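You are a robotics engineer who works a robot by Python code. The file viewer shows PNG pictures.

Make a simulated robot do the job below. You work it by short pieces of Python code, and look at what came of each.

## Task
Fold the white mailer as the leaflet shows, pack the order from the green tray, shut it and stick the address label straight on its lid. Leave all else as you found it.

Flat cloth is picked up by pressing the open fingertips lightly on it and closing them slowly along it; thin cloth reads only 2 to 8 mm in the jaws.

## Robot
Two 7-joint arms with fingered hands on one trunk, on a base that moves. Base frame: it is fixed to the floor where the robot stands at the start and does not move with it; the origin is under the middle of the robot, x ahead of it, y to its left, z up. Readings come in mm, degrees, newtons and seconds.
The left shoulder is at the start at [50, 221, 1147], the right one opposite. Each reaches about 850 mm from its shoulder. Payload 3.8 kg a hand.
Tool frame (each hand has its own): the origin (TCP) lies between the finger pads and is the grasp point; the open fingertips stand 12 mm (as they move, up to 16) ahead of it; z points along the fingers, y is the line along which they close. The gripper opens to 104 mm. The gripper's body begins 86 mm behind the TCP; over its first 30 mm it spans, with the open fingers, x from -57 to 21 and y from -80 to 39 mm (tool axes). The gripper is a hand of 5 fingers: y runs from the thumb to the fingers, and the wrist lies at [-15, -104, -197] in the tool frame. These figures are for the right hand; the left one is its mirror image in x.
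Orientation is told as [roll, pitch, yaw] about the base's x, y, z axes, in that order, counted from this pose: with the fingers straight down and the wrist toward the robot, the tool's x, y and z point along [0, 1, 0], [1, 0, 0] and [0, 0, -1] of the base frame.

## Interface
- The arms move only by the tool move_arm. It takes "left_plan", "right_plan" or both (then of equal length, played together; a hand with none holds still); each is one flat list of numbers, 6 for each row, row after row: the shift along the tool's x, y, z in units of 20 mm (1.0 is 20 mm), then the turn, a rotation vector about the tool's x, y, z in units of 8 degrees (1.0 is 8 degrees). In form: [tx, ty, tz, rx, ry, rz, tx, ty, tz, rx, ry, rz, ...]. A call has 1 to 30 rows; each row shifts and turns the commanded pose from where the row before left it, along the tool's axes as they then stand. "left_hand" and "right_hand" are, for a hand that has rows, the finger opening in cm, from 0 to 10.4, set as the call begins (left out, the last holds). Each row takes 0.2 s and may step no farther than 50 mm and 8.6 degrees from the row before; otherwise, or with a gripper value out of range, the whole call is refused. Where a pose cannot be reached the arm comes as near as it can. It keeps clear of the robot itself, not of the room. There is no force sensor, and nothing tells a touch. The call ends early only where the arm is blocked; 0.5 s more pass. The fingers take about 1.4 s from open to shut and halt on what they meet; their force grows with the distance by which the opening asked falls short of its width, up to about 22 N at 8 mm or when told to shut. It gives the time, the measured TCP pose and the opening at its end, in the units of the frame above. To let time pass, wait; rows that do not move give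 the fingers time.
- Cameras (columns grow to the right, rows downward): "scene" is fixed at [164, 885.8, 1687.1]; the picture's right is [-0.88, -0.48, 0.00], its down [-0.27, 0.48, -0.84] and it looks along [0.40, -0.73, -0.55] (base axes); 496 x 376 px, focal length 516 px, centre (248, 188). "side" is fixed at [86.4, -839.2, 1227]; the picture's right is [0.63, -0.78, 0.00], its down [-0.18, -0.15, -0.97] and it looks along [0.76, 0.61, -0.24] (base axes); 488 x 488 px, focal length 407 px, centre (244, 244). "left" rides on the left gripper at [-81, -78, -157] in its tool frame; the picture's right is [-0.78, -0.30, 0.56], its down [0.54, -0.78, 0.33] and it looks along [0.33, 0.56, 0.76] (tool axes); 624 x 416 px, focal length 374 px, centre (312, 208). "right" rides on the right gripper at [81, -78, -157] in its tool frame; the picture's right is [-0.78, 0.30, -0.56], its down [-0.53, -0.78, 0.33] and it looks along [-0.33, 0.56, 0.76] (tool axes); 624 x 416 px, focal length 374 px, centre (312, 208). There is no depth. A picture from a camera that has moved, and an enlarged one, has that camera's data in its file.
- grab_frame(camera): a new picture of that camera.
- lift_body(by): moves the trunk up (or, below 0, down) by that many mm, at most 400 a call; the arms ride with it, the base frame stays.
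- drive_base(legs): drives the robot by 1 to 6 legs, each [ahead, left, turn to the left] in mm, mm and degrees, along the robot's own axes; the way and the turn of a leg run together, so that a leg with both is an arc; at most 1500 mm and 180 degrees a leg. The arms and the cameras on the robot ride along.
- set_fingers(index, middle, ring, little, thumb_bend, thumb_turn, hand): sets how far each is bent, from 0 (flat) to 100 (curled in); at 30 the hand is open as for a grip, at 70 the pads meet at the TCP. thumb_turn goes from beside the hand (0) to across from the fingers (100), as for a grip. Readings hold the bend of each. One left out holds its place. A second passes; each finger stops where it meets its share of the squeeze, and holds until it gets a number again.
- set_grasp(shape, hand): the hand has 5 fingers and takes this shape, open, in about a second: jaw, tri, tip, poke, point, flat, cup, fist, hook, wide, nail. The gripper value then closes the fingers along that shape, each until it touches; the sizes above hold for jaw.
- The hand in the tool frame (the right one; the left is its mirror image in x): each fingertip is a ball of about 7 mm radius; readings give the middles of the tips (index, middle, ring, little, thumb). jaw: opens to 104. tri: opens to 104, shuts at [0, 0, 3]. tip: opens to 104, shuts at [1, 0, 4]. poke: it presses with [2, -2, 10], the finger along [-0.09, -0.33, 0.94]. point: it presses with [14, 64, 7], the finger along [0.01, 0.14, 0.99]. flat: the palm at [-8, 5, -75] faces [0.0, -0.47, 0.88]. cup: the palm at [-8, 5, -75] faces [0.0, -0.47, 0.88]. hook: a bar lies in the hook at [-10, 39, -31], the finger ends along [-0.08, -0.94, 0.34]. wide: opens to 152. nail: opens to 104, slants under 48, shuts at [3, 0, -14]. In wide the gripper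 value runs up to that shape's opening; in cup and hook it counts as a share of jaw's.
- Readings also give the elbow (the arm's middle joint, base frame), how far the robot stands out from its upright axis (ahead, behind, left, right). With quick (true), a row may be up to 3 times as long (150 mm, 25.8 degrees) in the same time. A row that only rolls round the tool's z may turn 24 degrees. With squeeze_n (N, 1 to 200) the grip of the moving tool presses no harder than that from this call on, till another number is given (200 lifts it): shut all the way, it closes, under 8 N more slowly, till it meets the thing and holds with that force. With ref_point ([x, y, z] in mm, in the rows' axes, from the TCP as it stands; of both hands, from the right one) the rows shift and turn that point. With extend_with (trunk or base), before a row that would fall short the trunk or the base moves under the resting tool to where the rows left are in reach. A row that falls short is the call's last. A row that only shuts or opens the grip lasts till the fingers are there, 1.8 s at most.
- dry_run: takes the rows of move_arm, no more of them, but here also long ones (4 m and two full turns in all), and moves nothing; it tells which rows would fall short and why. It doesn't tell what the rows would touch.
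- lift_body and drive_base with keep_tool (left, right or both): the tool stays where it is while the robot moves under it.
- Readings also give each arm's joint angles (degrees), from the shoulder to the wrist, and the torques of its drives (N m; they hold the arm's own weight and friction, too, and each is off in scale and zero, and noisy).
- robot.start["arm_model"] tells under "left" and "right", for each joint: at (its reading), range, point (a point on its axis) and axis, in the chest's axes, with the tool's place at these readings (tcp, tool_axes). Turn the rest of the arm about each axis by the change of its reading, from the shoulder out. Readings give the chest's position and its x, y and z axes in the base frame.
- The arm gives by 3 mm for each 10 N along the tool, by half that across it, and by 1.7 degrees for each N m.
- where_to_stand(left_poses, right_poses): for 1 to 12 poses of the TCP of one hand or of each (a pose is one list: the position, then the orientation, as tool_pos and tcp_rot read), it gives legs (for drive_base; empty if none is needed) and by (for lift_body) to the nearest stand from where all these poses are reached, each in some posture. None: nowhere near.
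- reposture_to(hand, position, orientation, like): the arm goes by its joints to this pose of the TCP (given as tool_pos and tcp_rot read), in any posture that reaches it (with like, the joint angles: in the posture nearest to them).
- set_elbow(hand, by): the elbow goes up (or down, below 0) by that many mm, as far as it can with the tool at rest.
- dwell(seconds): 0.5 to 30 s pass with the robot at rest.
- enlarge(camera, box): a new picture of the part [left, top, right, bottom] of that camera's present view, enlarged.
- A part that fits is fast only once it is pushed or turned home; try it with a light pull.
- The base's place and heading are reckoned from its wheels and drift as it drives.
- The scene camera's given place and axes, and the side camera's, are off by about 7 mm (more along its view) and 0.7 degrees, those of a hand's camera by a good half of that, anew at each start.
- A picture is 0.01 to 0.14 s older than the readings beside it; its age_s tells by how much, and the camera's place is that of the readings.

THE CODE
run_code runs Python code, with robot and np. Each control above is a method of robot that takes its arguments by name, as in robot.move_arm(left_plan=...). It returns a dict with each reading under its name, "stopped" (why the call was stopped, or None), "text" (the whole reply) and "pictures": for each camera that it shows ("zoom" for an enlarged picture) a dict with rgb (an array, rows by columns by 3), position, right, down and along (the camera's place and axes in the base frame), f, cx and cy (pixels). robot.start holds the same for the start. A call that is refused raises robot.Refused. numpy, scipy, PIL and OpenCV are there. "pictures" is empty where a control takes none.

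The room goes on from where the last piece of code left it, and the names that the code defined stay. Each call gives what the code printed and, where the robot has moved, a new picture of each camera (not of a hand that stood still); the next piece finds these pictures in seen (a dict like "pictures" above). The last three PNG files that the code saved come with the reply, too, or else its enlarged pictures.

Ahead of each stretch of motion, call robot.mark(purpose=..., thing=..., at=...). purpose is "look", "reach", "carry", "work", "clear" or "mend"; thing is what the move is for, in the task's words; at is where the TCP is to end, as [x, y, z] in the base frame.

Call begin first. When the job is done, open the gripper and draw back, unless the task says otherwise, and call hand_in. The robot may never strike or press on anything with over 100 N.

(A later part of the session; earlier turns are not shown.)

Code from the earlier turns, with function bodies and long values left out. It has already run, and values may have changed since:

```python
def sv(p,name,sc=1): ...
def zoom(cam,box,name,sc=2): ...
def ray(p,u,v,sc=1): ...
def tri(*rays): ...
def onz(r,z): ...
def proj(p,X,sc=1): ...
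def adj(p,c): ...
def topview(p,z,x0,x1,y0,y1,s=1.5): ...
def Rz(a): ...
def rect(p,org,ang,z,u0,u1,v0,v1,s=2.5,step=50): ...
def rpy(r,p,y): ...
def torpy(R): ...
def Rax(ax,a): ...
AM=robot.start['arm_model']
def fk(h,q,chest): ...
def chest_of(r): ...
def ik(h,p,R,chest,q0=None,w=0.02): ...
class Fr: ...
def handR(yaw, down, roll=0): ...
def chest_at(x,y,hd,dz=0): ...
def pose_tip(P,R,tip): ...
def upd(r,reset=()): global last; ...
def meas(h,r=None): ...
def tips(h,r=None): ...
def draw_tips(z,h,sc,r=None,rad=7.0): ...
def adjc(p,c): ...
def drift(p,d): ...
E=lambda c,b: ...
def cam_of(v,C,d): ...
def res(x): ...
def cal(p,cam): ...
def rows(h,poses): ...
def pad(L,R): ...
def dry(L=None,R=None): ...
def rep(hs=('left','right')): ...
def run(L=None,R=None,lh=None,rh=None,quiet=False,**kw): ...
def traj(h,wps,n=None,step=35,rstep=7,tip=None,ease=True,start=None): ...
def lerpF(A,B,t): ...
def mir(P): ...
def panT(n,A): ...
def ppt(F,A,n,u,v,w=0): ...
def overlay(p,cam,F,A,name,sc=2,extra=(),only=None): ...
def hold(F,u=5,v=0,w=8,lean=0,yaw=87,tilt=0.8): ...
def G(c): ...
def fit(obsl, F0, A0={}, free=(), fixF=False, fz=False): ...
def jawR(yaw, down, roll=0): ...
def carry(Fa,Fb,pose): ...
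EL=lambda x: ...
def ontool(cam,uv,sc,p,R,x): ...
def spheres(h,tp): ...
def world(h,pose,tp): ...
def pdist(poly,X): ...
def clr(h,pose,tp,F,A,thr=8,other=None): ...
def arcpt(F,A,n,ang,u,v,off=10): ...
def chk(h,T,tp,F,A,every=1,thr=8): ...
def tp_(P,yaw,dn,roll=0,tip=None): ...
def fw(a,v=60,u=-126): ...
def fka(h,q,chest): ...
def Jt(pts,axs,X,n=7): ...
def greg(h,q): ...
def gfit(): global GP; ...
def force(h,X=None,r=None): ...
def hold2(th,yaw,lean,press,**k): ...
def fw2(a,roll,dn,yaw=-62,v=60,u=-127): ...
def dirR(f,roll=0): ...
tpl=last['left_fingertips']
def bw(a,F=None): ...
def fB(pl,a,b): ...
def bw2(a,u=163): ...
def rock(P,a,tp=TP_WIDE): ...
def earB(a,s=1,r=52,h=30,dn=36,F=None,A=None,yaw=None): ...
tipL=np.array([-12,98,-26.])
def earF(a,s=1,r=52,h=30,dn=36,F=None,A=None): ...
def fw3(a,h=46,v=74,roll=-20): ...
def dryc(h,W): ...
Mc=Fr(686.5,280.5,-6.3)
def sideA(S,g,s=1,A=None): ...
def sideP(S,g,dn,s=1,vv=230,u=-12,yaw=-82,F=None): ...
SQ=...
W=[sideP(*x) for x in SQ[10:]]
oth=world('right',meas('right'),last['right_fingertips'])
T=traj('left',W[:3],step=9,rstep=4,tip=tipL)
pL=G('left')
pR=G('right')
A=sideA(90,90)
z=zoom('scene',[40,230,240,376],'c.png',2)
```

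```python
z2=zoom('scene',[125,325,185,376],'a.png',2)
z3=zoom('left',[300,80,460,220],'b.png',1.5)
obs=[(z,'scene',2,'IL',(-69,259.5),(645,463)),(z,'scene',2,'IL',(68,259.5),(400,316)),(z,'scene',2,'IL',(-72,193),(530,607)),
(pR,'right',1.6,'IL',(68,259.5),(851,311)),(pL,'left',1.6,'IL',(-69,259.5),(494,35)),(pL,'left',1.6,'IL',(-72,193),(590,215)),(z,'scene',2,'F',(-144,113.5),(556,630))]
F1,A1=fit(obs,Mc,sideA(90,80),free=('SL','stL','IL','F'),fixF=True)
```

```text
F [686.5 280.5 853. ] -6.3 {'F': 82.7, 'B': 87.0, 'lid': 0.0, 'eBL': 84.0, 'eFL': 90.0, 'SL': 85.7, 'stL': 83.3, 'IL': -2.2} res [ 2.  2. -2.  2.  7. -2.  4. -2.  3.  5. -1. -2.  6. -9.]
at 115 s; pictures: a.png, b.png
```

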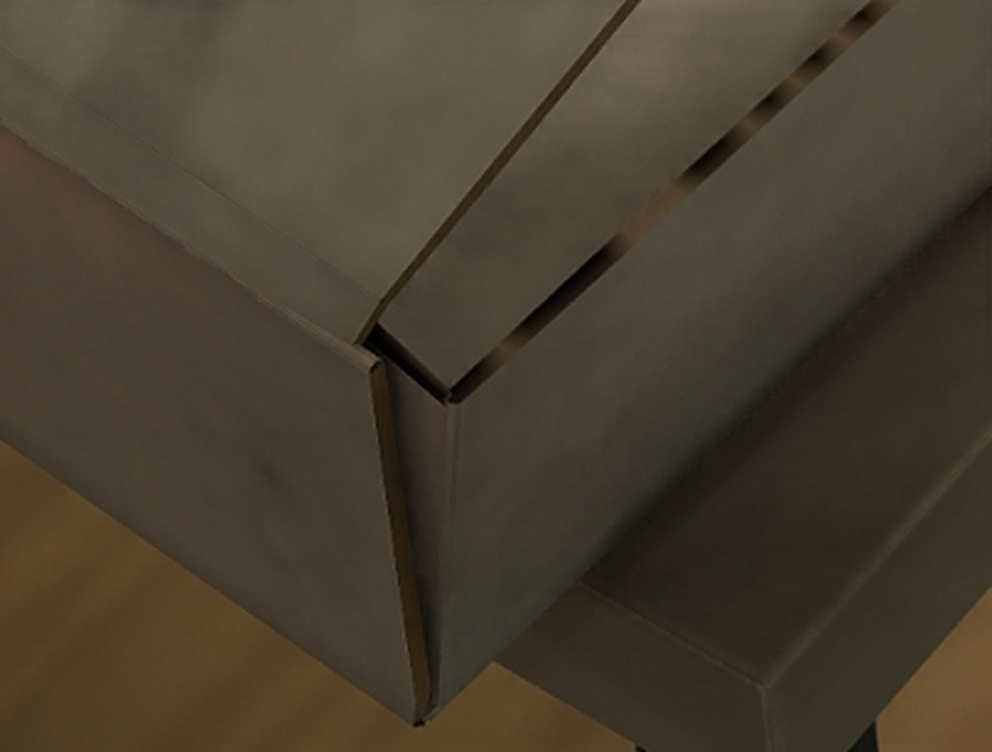

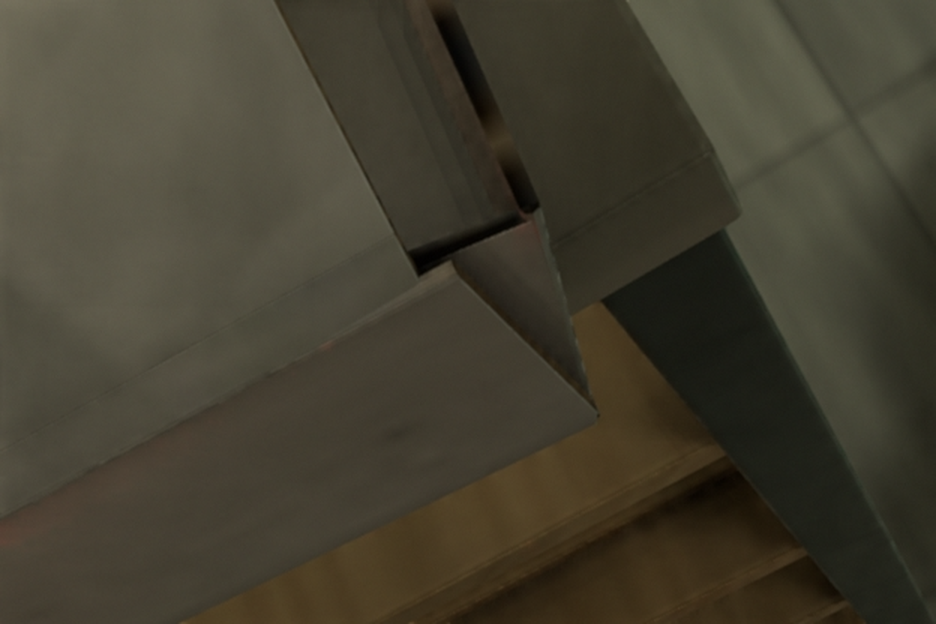

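```python
def jtips(gap,h='left'):
    y=gap/2+7
    t=np.array([[-6,y,3.5],[11,y,4],[27.5,y+1,0],[42.5,y+1.5-gap*0.03,-12-gap*0.065],[0,-y-0.7,2.5]])
    return t*[1 if h=='left' else -1,1,1]
def jawP(v,z,dn,gap,s=1,u=-12,yaw=-90,F=None):
    # index tip at (u,s*v,z)
    F=F or Mc
    return pose_tip(F.p(u,s*v,z),jawR(F.ang+s*yaw,dn),jtips(gap,'left' if s>0 else 'right')[0])
JQ=[(175,110,60,(60,54)),(145,106,60,(60,54)),(110,106,60,(85,50)),(86,99,60,(90,62)),(77,84,63,(90,88)),(73,70,72,(90,105)),(72,57,78,(90,122)),(71,43,80,(90,138))]
oth=world('right',meas('right'),last['right_fingertips'])
q=last['left_joint angles']; ch=chest_of(last)
for v,z_,dn,(S,g) in JQ:
    w=jawP(v,z_,dn,42,u=-18); q,e,pts=ik('left',*w,ch,q)
    th=Mc.inv(w[0]+w[1]@jtips(42)[4])
    print((v,z_,dn),'thumb',th.round(0),clr('left',w,jtips(42),Mc,sideA(S,g),8,oth),q.round(0),round(e,1))
```

```text
(175, 110, 60) thumb [-12. 225.  83.] [] [ 33.  44.  -8.  85. 112. -93. -72.] 0.0
(145, 106, 60) thumb [-12. 195.  79.] ['IL:index 0', 'IL:index_tip -0', 'IL:middle -2', 'IL:middle_tip -1', 'IL:ring 2', 'IL:ring_tip 2'] [ 33.  42. -10.  88. 110. -90. -70.] 0.0
(110, 106, 60) thumb [-12. 160.  79.] ['IL:index 8', 'IL:index_tip 4', 'IL:middle 6', 'IL:middle_tip 3', 'IL:ring_tip 7'] [ 33.  39. -12.  91. 108. -86. -67.] 0.0
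(86, 99, 60) thumb [-12. 136.  72.] ['IL:index 4', 'IL:index_tip -2', 'IL:middle 2', 'IL:middle_tip -3', 'IL:ring 7', 'IL:ring_tip 1'] [ 33.  37. -14.  93. 105. -84. -66.] 0.0
(77, 84, 63) thumb [-12. 128.  59.] ['eFL:thumb_tip 4', 'SL:thumb 5', 'SL:thumb_tip 1', 'stL:thumb 5', 'stL:thumb_tip 8', 'IL:index 6', 'IL:index_tip -2', 'IL:middle 5', 'IL:middle_tip -3', 'IL:ring_tip 1'] [ 34.  37. -17.  93. 102. -83. -65.] 0.0
(73, 70, 72) thumb [-12. 127.  53.] ['eFL:thumb 5', 'eFL:thumb_tip 3', 'SL:thumb 2', 'SL:thumb_tip 1', 'stL:thumb 4', 'IL:index 5', 'IL:index_tip -5', 'IL:middle 4', 'IL:middle_tip -5', 'IL:ring_tip -1'] [ 37.  38. -21.  95.  95. -84. -60.] 0.0
(72, 57, 78) thumb [-12. 128.  46.] ['eFL:thumb 4', 'eFL:thumb_tip 4', 'SL:thumb 2', 'SL:thumb_tip 1', 'stL:thumb 3', 'IL:index 6', 'IL:index_tip -4', 'IL:middle 6', 'IL:middle_tip -4', 'IL:ring_tip -1', 'HAND:middle-middle 18'] [ 40.  38. -25.  96.  91. -85. -57.] 0.0
(71, 43, 80) thumb [-12. 127.  34.] ['eFL:thumb 3', 'eFL:thumb_tip 3', 'SL:thumb 0', 'SL:thumb_tip 1', 'stL:thumb 2', 'IL:index_tip -1', 'IL:middle_tip -1', 'IL:ring_tip 2', 'HAND:middle-middle 9'] [ 39.  38. -26.  96.  89. -84. -57.] 0.0
at 115 s; pictures: none, as the robot has not moved
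```

```python
print(AM['left']['range'])
Wb=[tp_(Mc.p(-12,v,z_),Mc.ang-82,dn) for v,z_,dn in[(86,108,35),(115,130,26),(145,143,16)]]
w0=jawP(172,110,60,42,u=-18)
T1=traj('left',Wb,step=20,rstep=6,tip=tipL)
T2=traj('left',[w0],n=7,start=T1[-1])
print(len(T1),Mc.inv(T1[-1][0]),Mc.inv(w0[0]))
chk('left',T1,tpl,Mc,lambda i:sideA(*[(86,70),(82,60),(72,55),(60,54)][min(i,3)]))
chk('left',T2,jtips(42),Mc,sideA(60,54)); chk('left',T2,tpl,Mc,sideA(60,54))
dry(L=T1+T2)
```

```text
[[-66.0, 170.0], [-23.0, 147.0], [-147.0, 147.0], [2.0, 144.0], [-164.0, 164.0], [-115.0, 115.0], [-172.0, 172.0]]
6 [-12.7 236.2  97.2] [-12. 198.  99.]
0 ['IL:index -1', 'IL:index_tip -7']
1 ['IL:index 4', 'IL:index_tip -5']
2 ['IL:index 2', 'IL:index_tip -7']
3 ['IL:index -0', 'IL:index_tip -3']
4 ['IL:index_tip 7']
13 rows: every row is in reach
left fingertips at the last pose, as now bent (base frame): [[683.0, 409.0, 1021.0], [710.0, 512.0, 999.0], [725.0, 515.0, 1002.0], [737.0, 516.0, 1007.0], [700.0, 507.0, 933.0]]
at 115 s; pictures: scene, side
```

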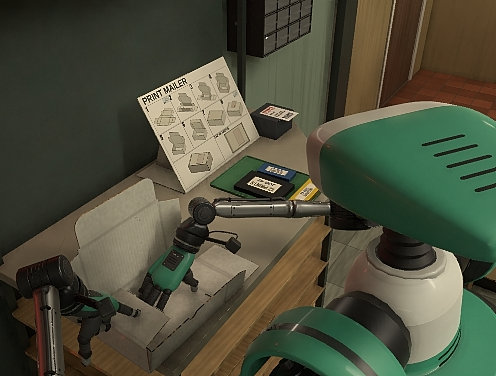

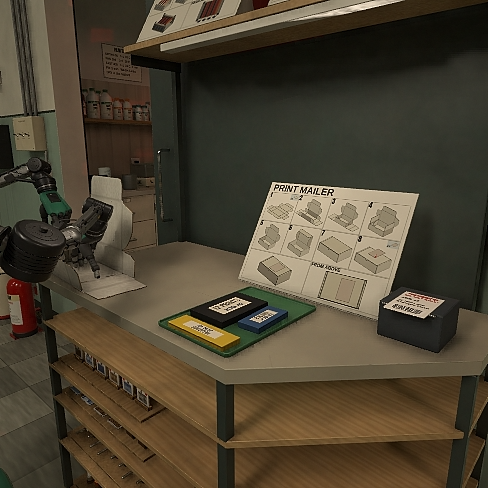

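```python
robot.mark(purpose='reach',thing='left side wall and inner flap of the white mailer',at=[float(a) for a in w0[0]])
run(L=T1,quiet=True)
run(L=T2,lh=4.2)
print(last['left_bend'],last['left_shape'])
pL=G('left');pR=G('right')
A=sideA(60,54)
overlay(pR,'right',Mc,A,'a.png',1.6); overlay(pL,'left',Mc,A,'b.png',1.6)
z=zoom('scene',[40,230,240,376],'c.png',2)
```

```text
t 118.7 chest [196.6, 316.3, 1172.1]
left pos [696.3 479.4 953.6] rpy [  0.2 -30.  -96.2] err [0.  0.8 1.6] [-0.  -0.2  0.2] gap 41.5 
   q [35.4, 50.6, -16.3, 86.4, 119.2, -86.6, -74.0] tq [11.76, 6.23, 5.51, 3.72, 0.91, -0.01, -0.12] elb [415.3, 730.7, 1012.6] 
   tips [[-5.5, 29.4, 4.1], [10.3, 27.8, 3.9], [27.5, 29.5, 0.2], [42.8, 31.0, -12.9], [-0.3, -29.2, 3.0]]
[53.0, 54.0, 54.0, 54.0, 55.0, 100.0] jaw
at 119 s; pictures: scene, left, side, a.png, b.png, c.png
```

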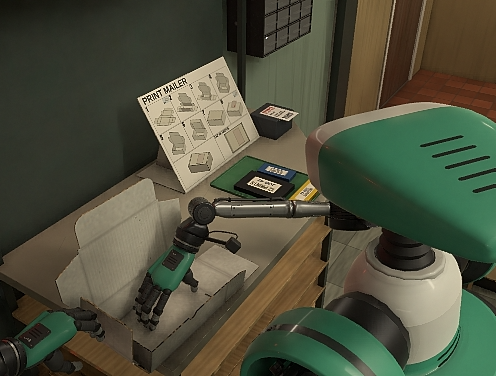

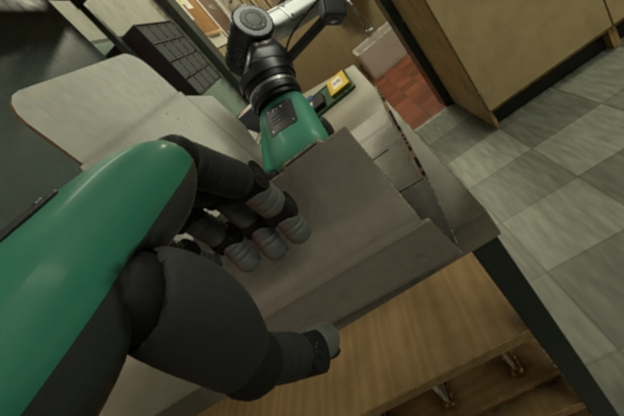

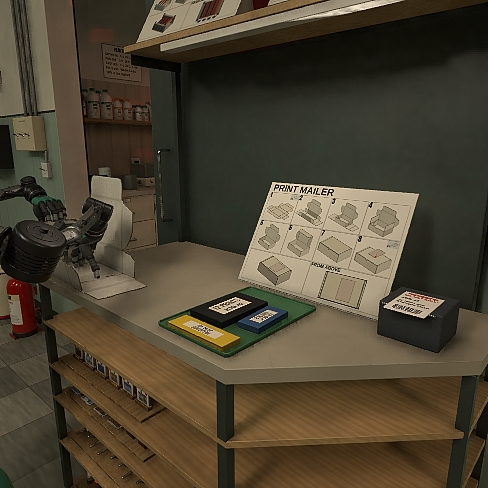

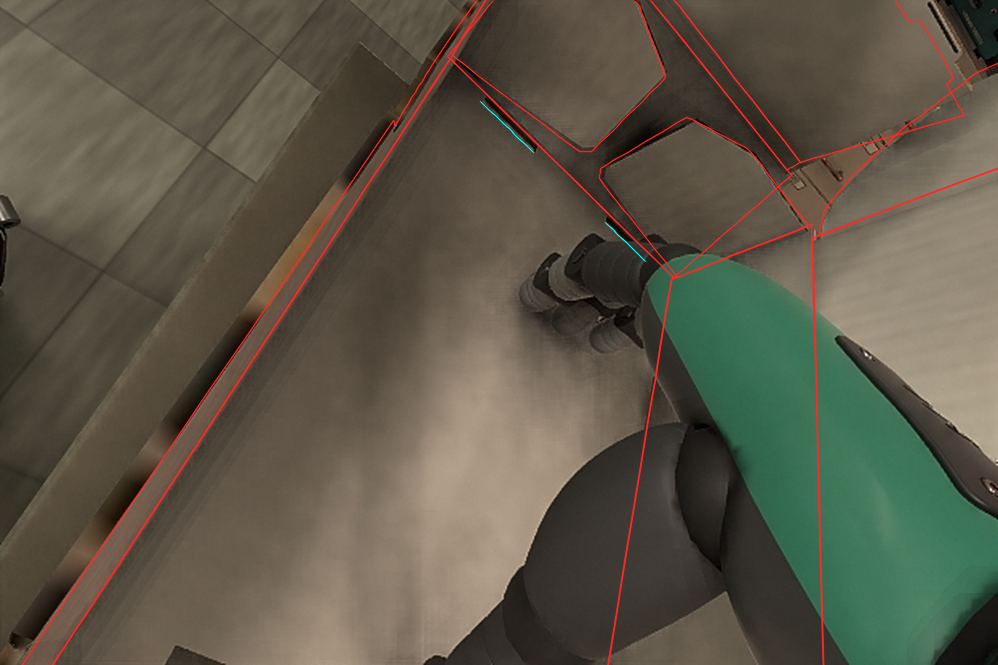

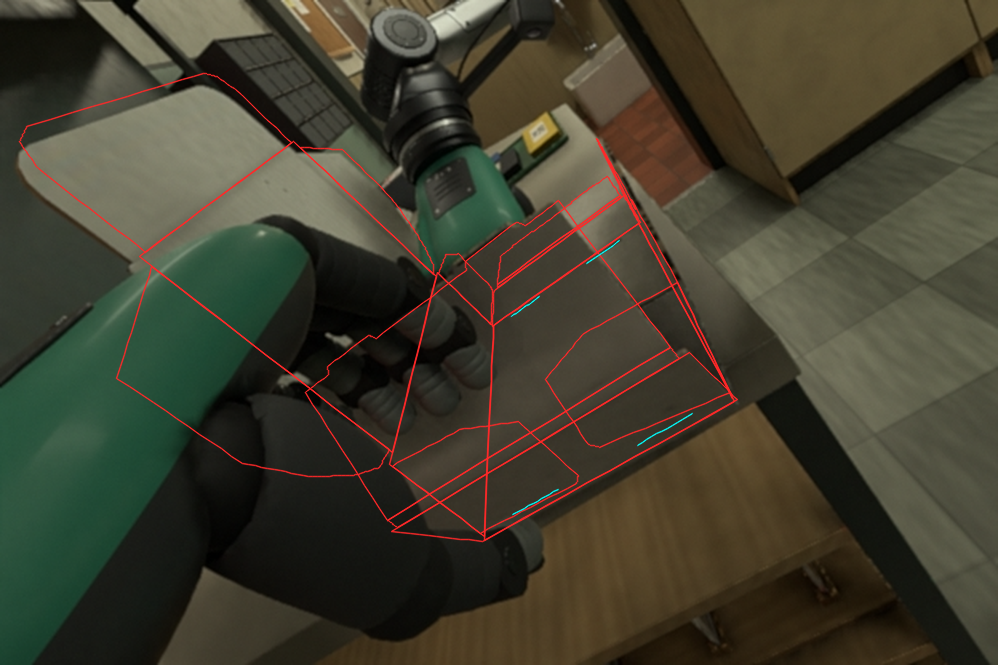

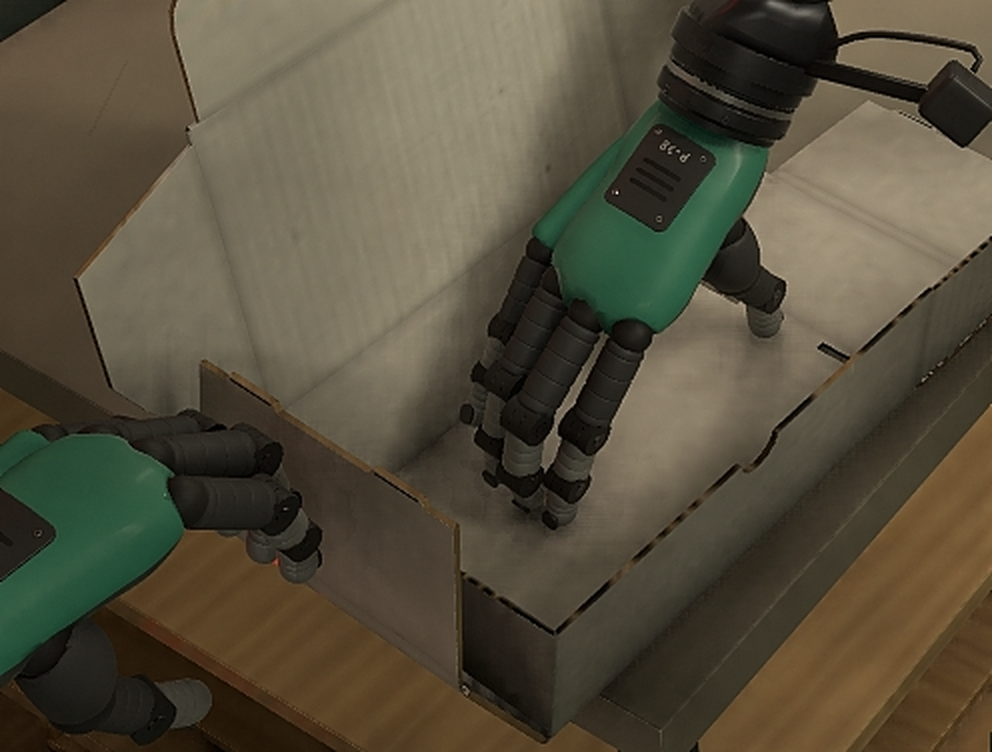

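```python
W=[jawP(v,z_,dn,42,u=-18) for v,z_,dn,_ in JQ[1:]]
robot.mark(purpose='work',thing='left inner flap of the white mailer',at=[float(a) for a in W[-1][0]])
T=traj('left',W[:-1],step=13,rstep=4,tip=jtips(42)[0])
print(len(T))
run(L=T)
print(force('left'),force('right'),Mc.inv(tips('left')),last['left_bend'])
pL=G('left');pR=G('right')
A=sideA(90,125)
overlay(pR,'right',Mc,A,'a.png',1.6); overlay(pL,'left',Mc,A,'b.png',1.6)
z=zoom('scene',[40,230,240,376],'c.png',2)
```

```text
13
t 121.8 chest [197.2, 317.0, 1173.4]
left pos [685.7 381.  910.5] rpy [  0.2 -11.9 -96.3] err [ 0.1 -0.3  2.9] [ 0.1 -0.2  0. ] gap 41.9 
   q [44.3, 44.3, -33.3, 96.7, 97.1, -78.4, -57.2] tq [11.91, 2.28, 4.6, 3.32, 0.18, -0.12, -0.1] elb [450.5, 696.2, 1007.4] 
   tips [[-6.0, 27.6, 4.1], [12.2, 29.6, 3.9], [27.5, 29.5, 0.2], [42.8, 31.0, -12.9], [-0.3, -29.2, 3.0]]
[-0.2  0.2 -2.8] [ -2.2   1.7 -17.2] [[-17.8  71.9  59.2]
 [  0.4  70.   59.8]
 [ 15.7  70.9  63.5]
 [ 30.9  72.2  76.7]
 [-12.1 127.8  48.5]] [54.0, 52.0, 54.0, 54.0, 55.0, 100.0]
at 122 s; pictures: scene, left, side, a.png, b.png, c.png
```

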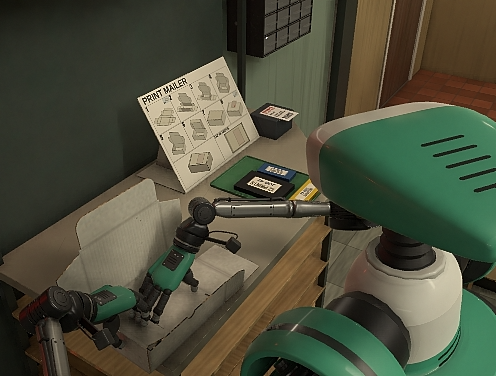

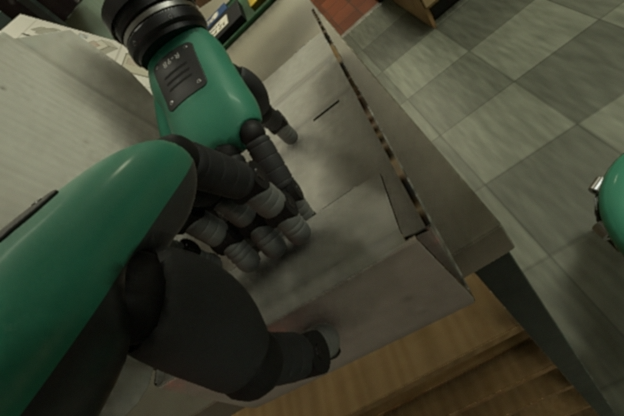

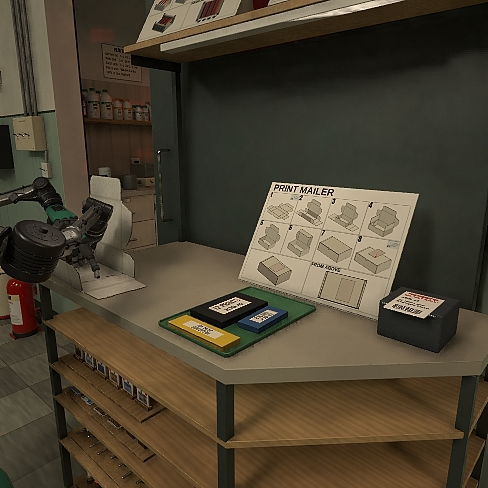

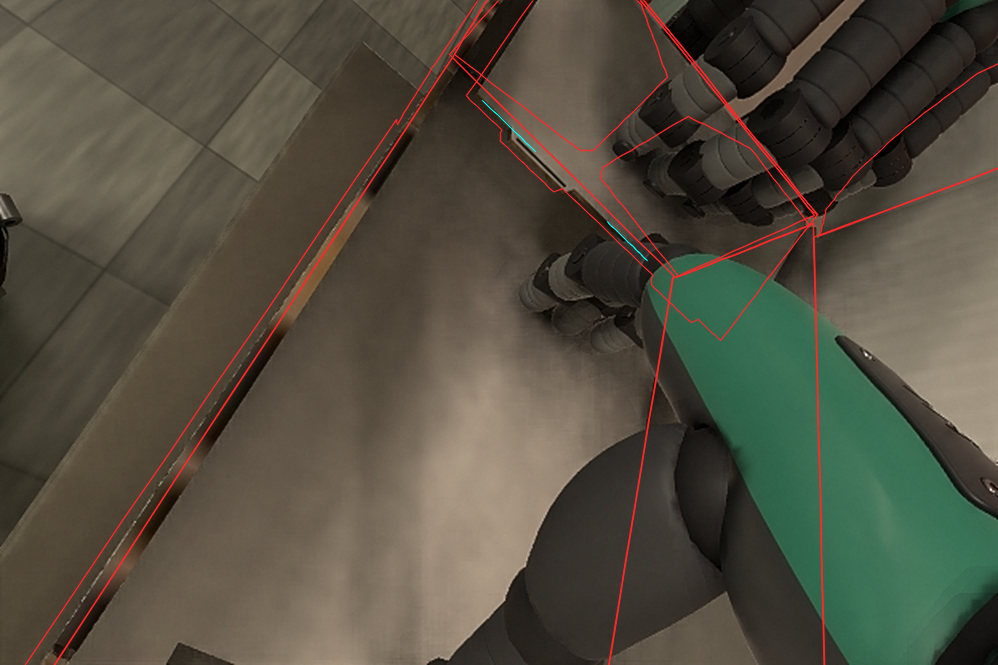

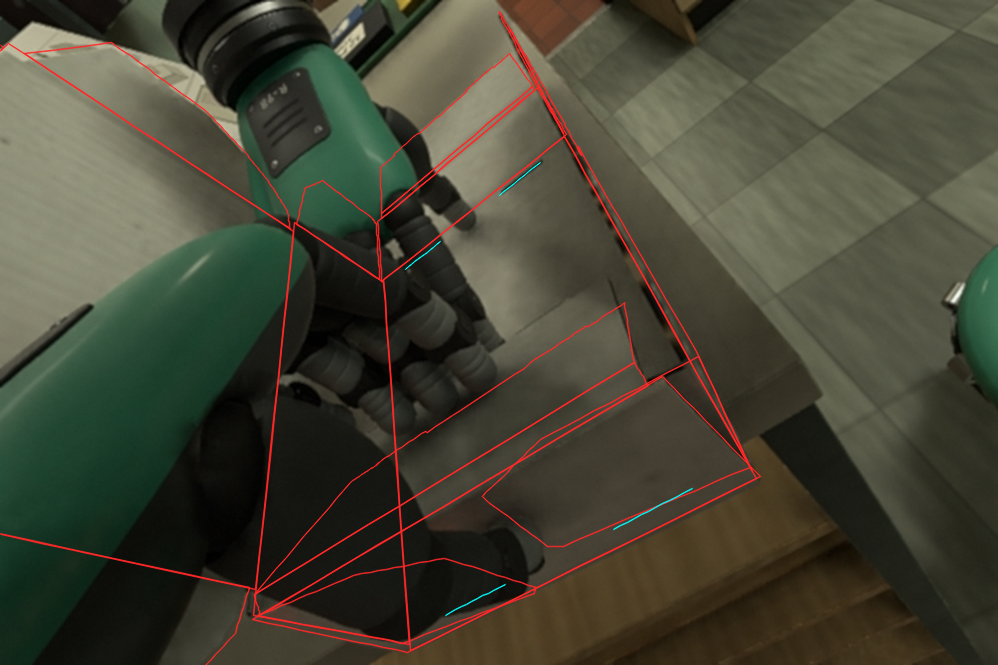

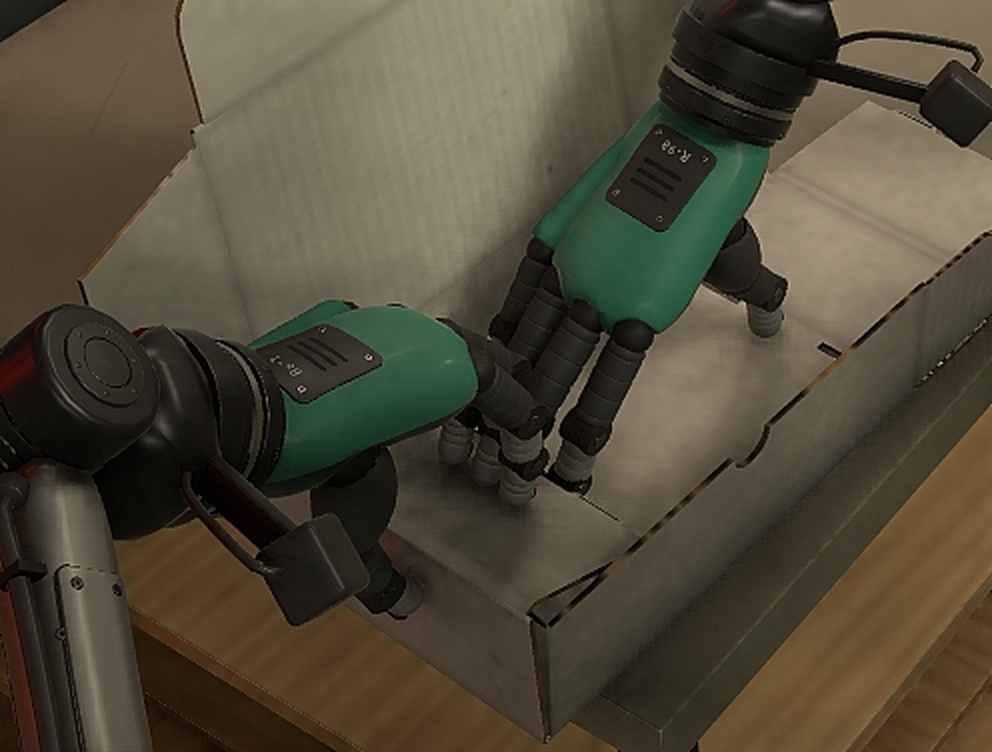

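```python
def st(gap,v,z_,dn,n,cmd=None):
    w=jawP(v,z_,dn,gap,u=-18)
    run(L=traj('left',[w],n=n,ease=False),lh=(gap/10 if cmd is None else cmd),quiet=True)
    print(last['t'],'gap',last['left_finger_gap'],force('left'),force('right'),Mc.inv(tips('left'))[[0,1,2,4]].round(0).tolist(),last['left_bend'])
run(L=traj('left',[jawP(71,42,80,42,u=-18)],n=2,ease=False),quiet=True)
st(30,83,32,81,2)
st(19,94,28,82,2)
pL=G('left');pR=G('right')
A=sideA(90,170)
overlay(pR,'right',Mc,A,'a.png',1.6)
z=zoom('right',[260,0,560,200],'b.png',1.6)
z=zoom('scene',[90,290,200,376],'c.png',2)
```

```text
123.6 gap 33.9 [ 1.   0.4 -2.8] [ -2.4   0.3 -16.7] [[-18.0, 82.0, 35.0], [-1.0, 81.0, 35.0], [16.0, 82.0, 38.0], [-12.0, 127.0, 29.0]] [57.0, 57.0, 58.0, 60.0, 57.0, 100.0]
124.6 gap 23.7 [ 0.3 -1.3 -1.2] [ -3.    0.7 -16.4] [[-17.0, 95.0, 29.0], [-0.0, 94.0, 29.0], [17.0, 92.0, 32.0], [-12.0, 127.0, 27.0]] [63.0, 62.0, 61.0, 65.0, 61.0, 100.0]
at 125 s; pictures: scene, left, side, a.png, b.png, c.png
```

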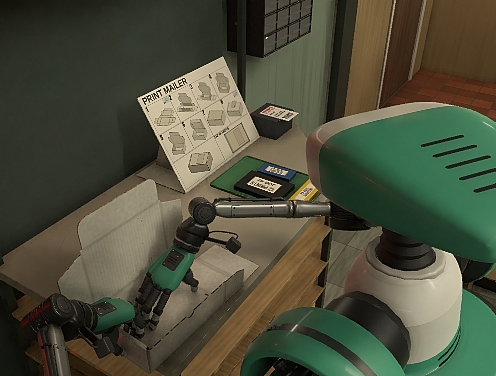

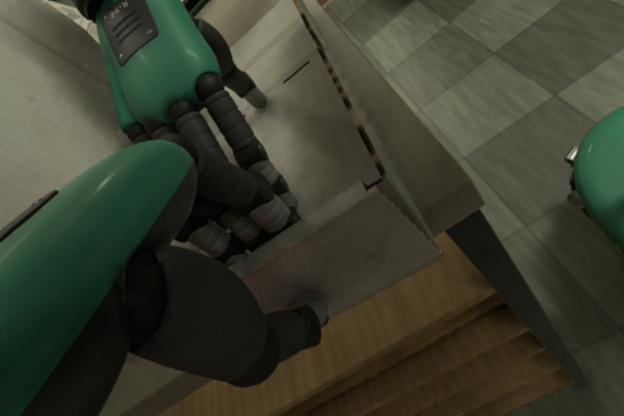

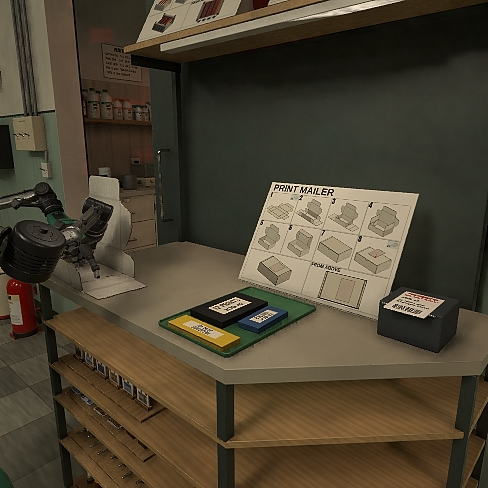

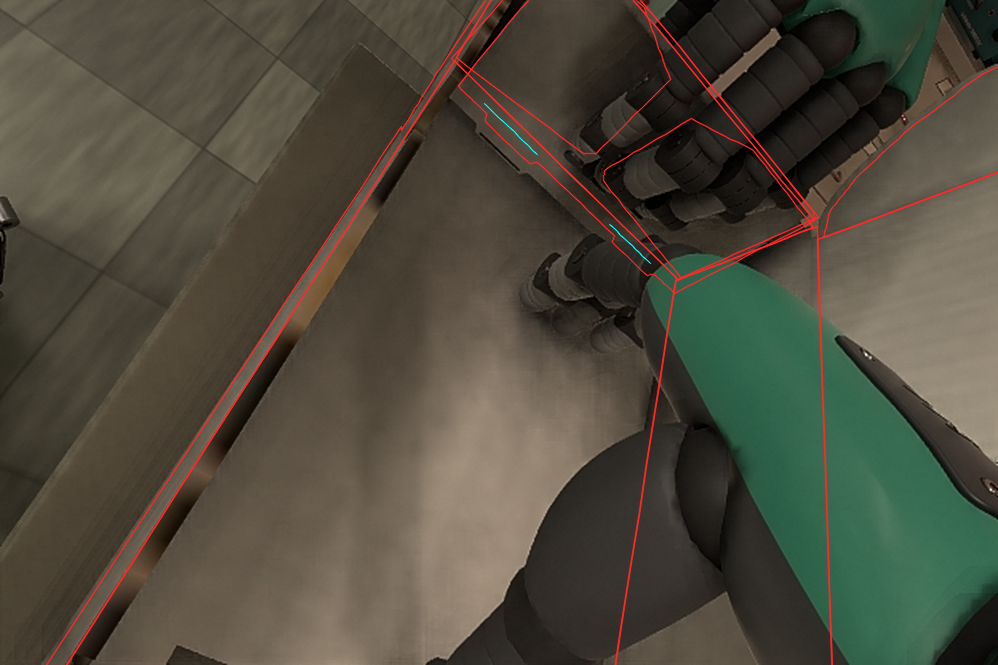

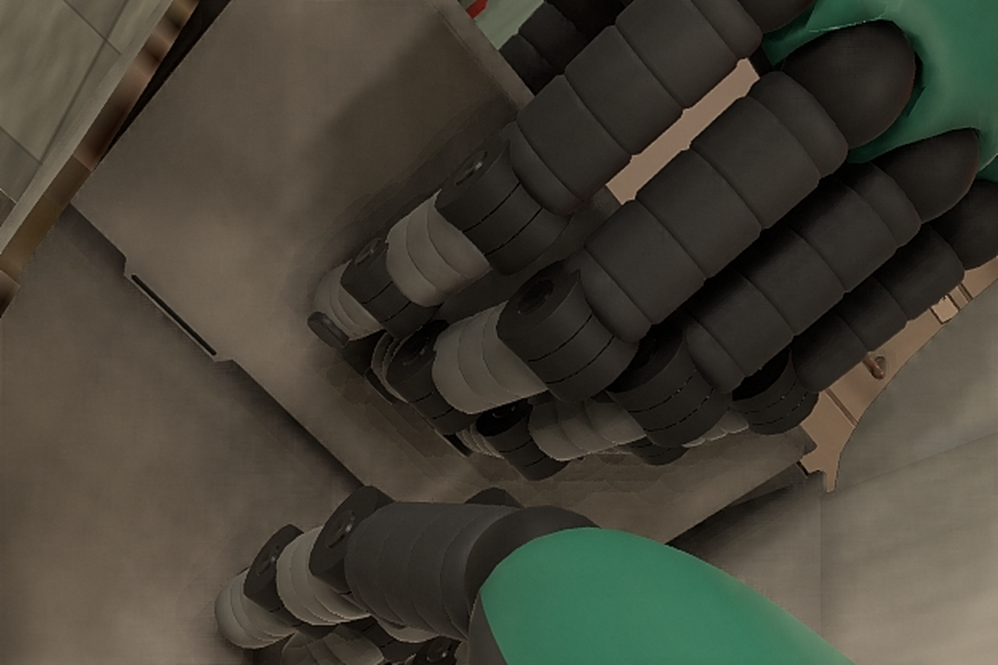

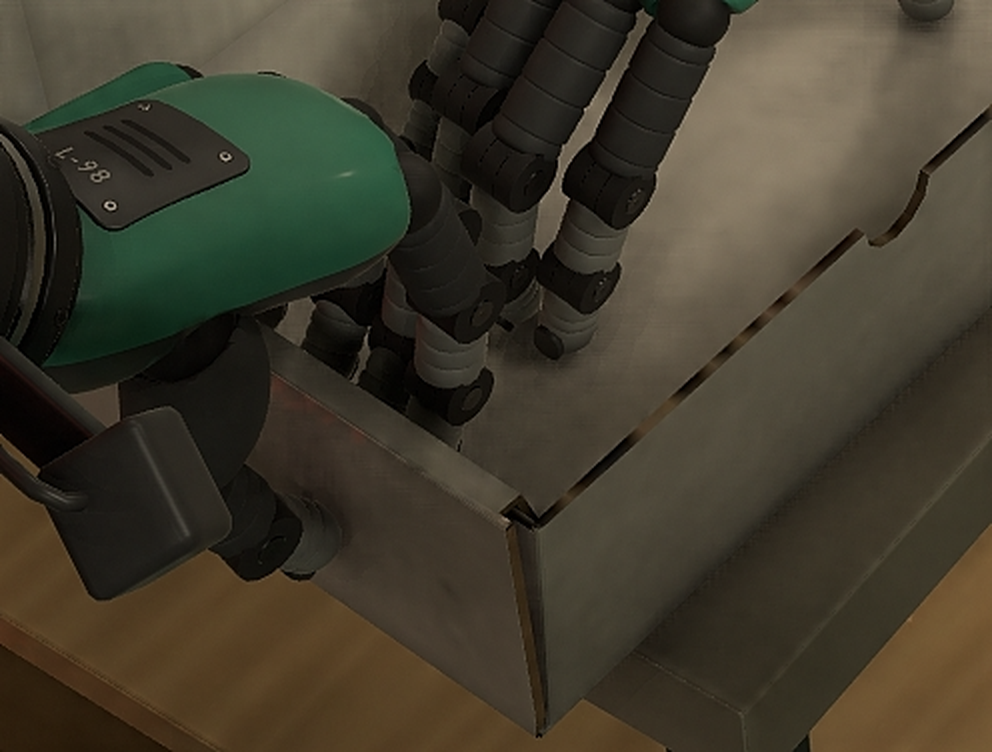

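```python
st(11,101.5,27,82,4,cmd=0)
pR=G('right')
A=sideA(90,180)
overlay(pR,'right',Mc,A,'a.png',1.6)
z=zoom('right',[260,0,560,200],'b.png',1.6)
z=zoom('scene',[90,290,200,376],'c.png',2)
```

```text
125.8 gap 18.1 [-0.5  3.7 -2.3] [ -2.3   1.7 -17.1] [[-17.0, 97.0, 29.0], [-0.0, 95.0, 29.0], [16.0, 96.0, 34.0], [-12.0, 126.0, 27.0]] [64.0, 63.0, 63.0, 66.0, 64.0, 100.0]
at 128 s; pictures: scene, left, side, a.png, b.png, c.png
```

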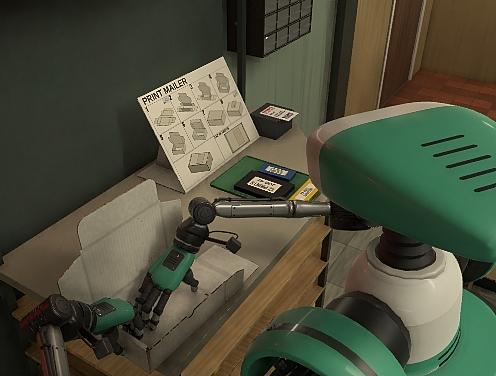

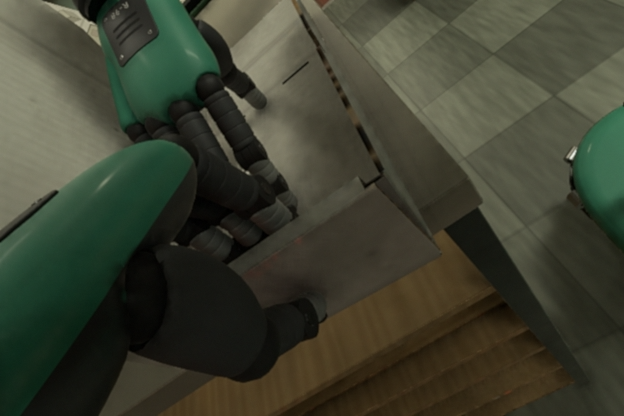

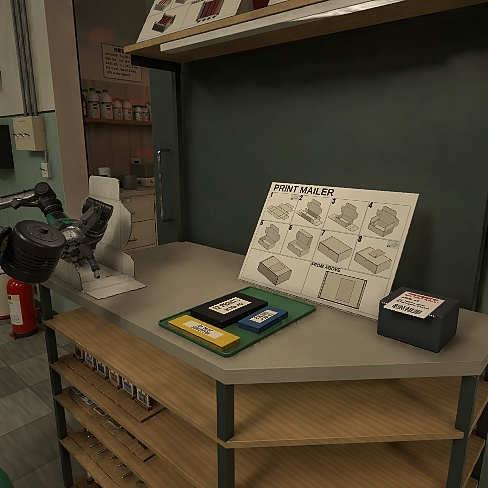

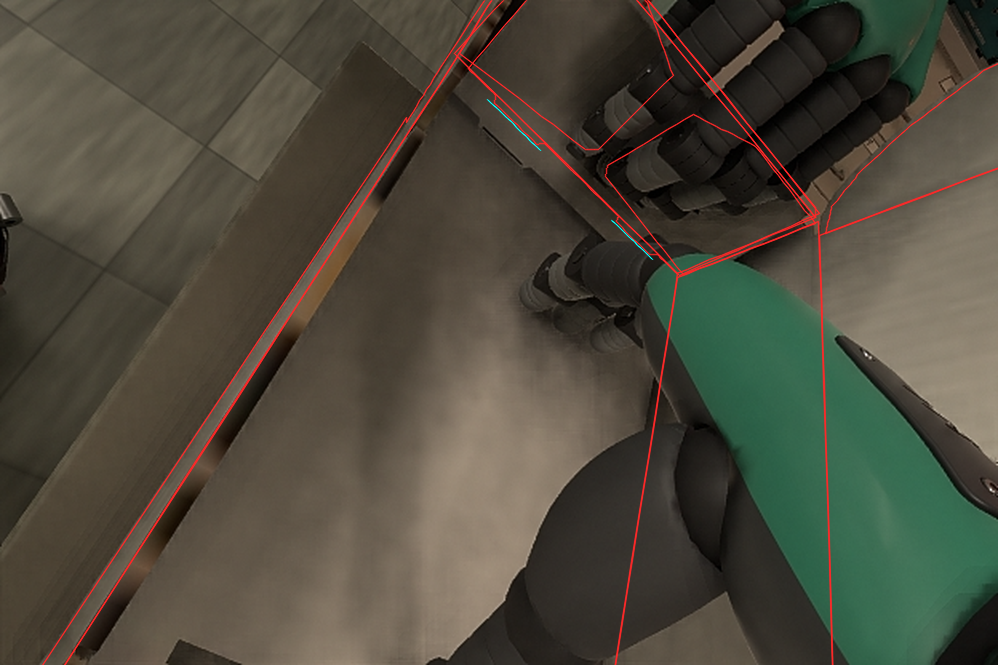

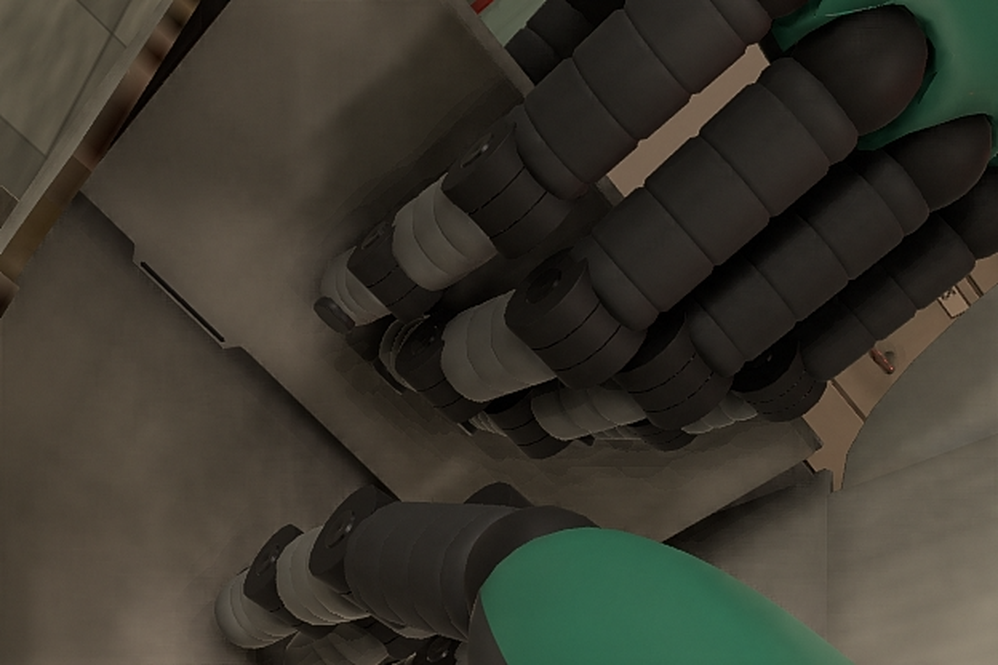

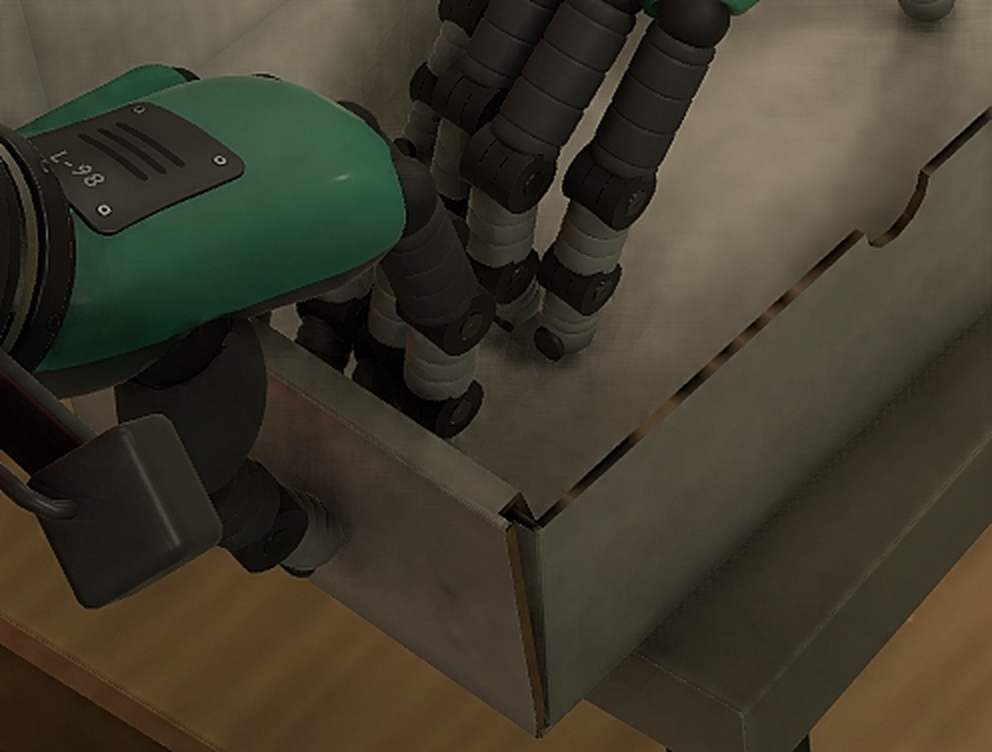

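```python
r=robot.grab_frame(camera='right'); pR=r['pictures']['right']; print(r['text'][:1500])
if 'left_finger_gap' in r: upd(r)
overlay(pR,'right',Mc,sideA(90,180),'a.png',1.6)
z=zoom('right',[270,30,390,130],'b.png',1.5)
z=zoom('left',[200,140,460,340],'c.png',1.5)
```

```text
taken
at 128 s; pictures: a.png, b.png, c.png
```

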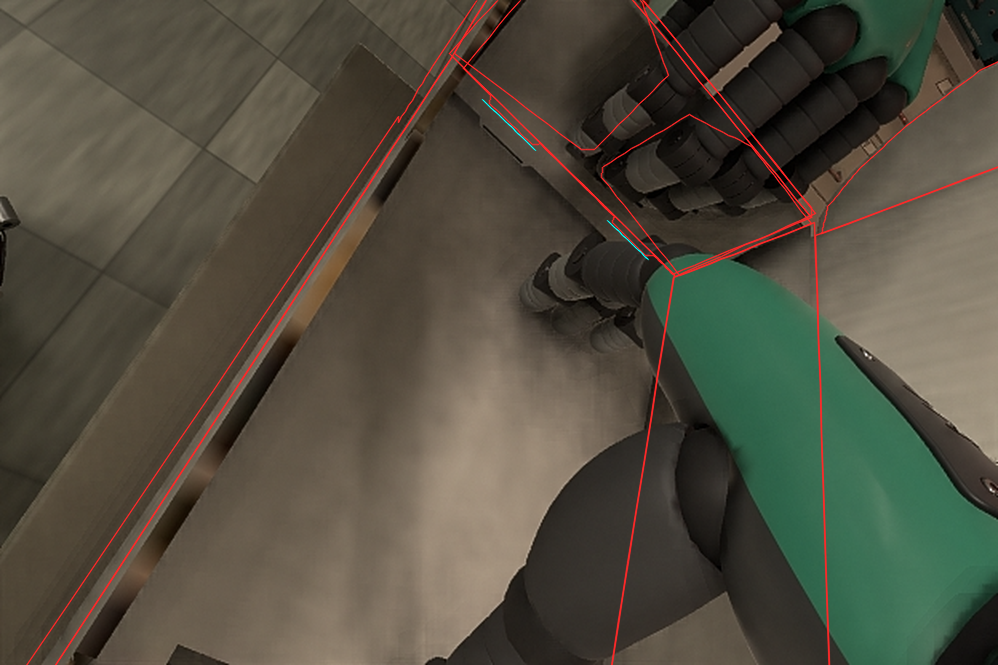

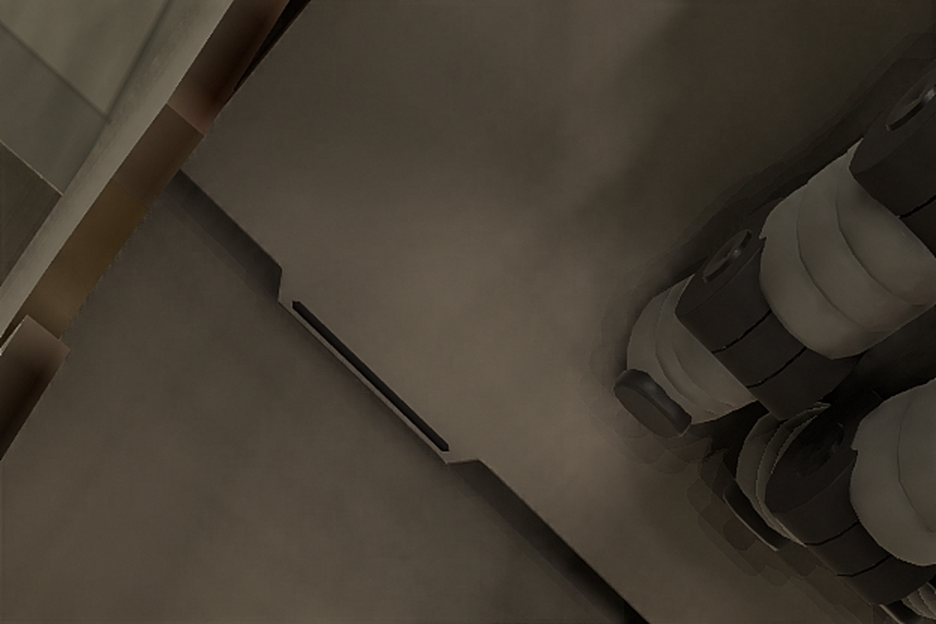

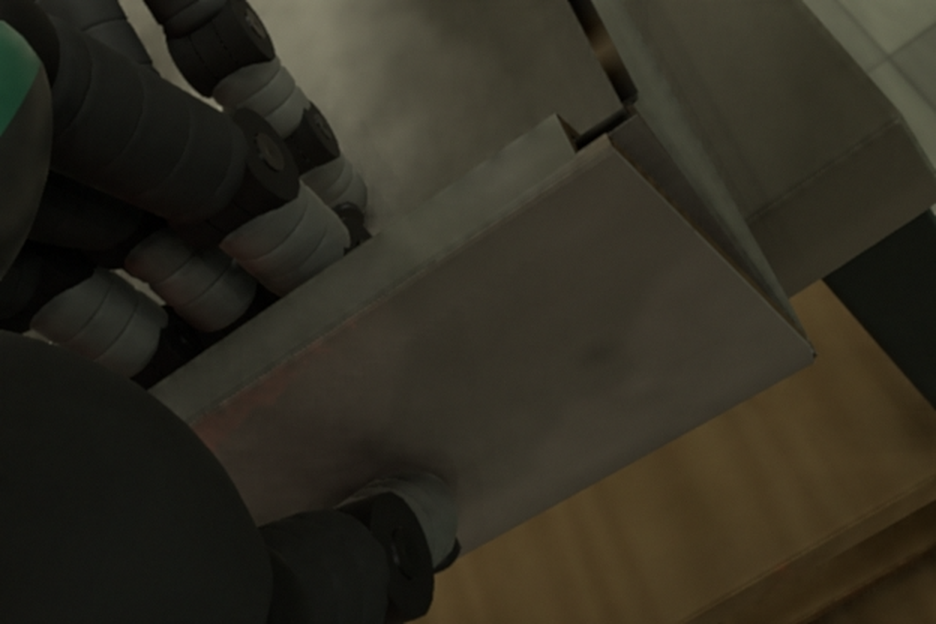

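```python
r=robot.dwell(seconds=0.5); upd(r)
print(r['text'][:1100])
print(force('left'),force('right'),Mc.inv(tips('left')).round(1))
z=zoom('right',[270,30,390,130],'b.png',1.5)
zc=cal(z,'right')
for px in[(278,300),(448,463),(483,460),(280,265)]:
    print(Mc.inv(onz(ray(zc,*px,1.5),853)).round(1))
```

```text
t: 128.1
left_tool_pos: [687.1, 394.6, 883.8]
left_tcp_rot: [0.0, -8.2, -96.6]
left_finger_gap: 16.8
left_shape: jaw
left_bend: [65.0, 64.0, 64.0, 67.0, 64.0, 100.0]
left_fingertips: [[-6.4, 14.4, 2.7], [11.0, 15.2, 3.0], [27.2, 15.3, 0.1], [42.2, 13.7, -12.0], [-0.5, -13.2, 1.9]]
left_joint angles: [43.7, 44.8, -35.0, 95.4, 94.2, -78.8, -58.8]
left_joint torques: [11.46, 4.02, 4.8, 2.84, -0.09, -0.42, -0.05]
left_elbow: [445.3, 697.7, 1005.5]
right_tool_pos: [685.6, 249.0, 858.0]
right_tcp_rot: [-4.7, -1.1, 83.7]
right_finger_gap: 122.7
right_shape: wide
right_bend: [26.0, 25.0, 24.0, 18.0, 0.0, 98.0]
right_fingertips: [[5.4, 66.8, -3.0], [-11.0, 67.7, -0.7], [-26.8, 68.4, -4.7], [-43.1, 66.1, -24.7], [2.4, -69.1, -3.7]]
right_joint angles: [62.0, 28.6, -62.2, 88.3, 82.8, -66.5, -46.7]
right_joint torques: [6.19, 2.97, 2.71, 1.17, -0.22, -1.24, -0.01]
right_elbow: [413.7, -56.9, 1024.3]
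trunk travel left (down, up): [-245.0, 211.0]
robot x, y, heading: [193.1, 314.8, -8.0]
stands out: [555.0, 384.0, 494.0, 416.0]
chest position: [197.3, 316.9, 1173.4]
chest axes: [[0.9829, -0.142, -
[-0.5  2.6 -2.6] [ -3.2   0.1 -16.6] [[-18.4  98.9  30.2]
 [ -1.   97.9  30. ]
 [ 15.2  98.2  32.9]
 [ 30.2 101.4  44.6]
 [-12.4 126.3  27. ]]
[-51.5  98.    0. ]
[-26.5  97.7   0. ]
[-22.8 102.3   0. ]
[-53.1 102.5   0. ]
at 128 s; pictures: scene, side, b.png
```

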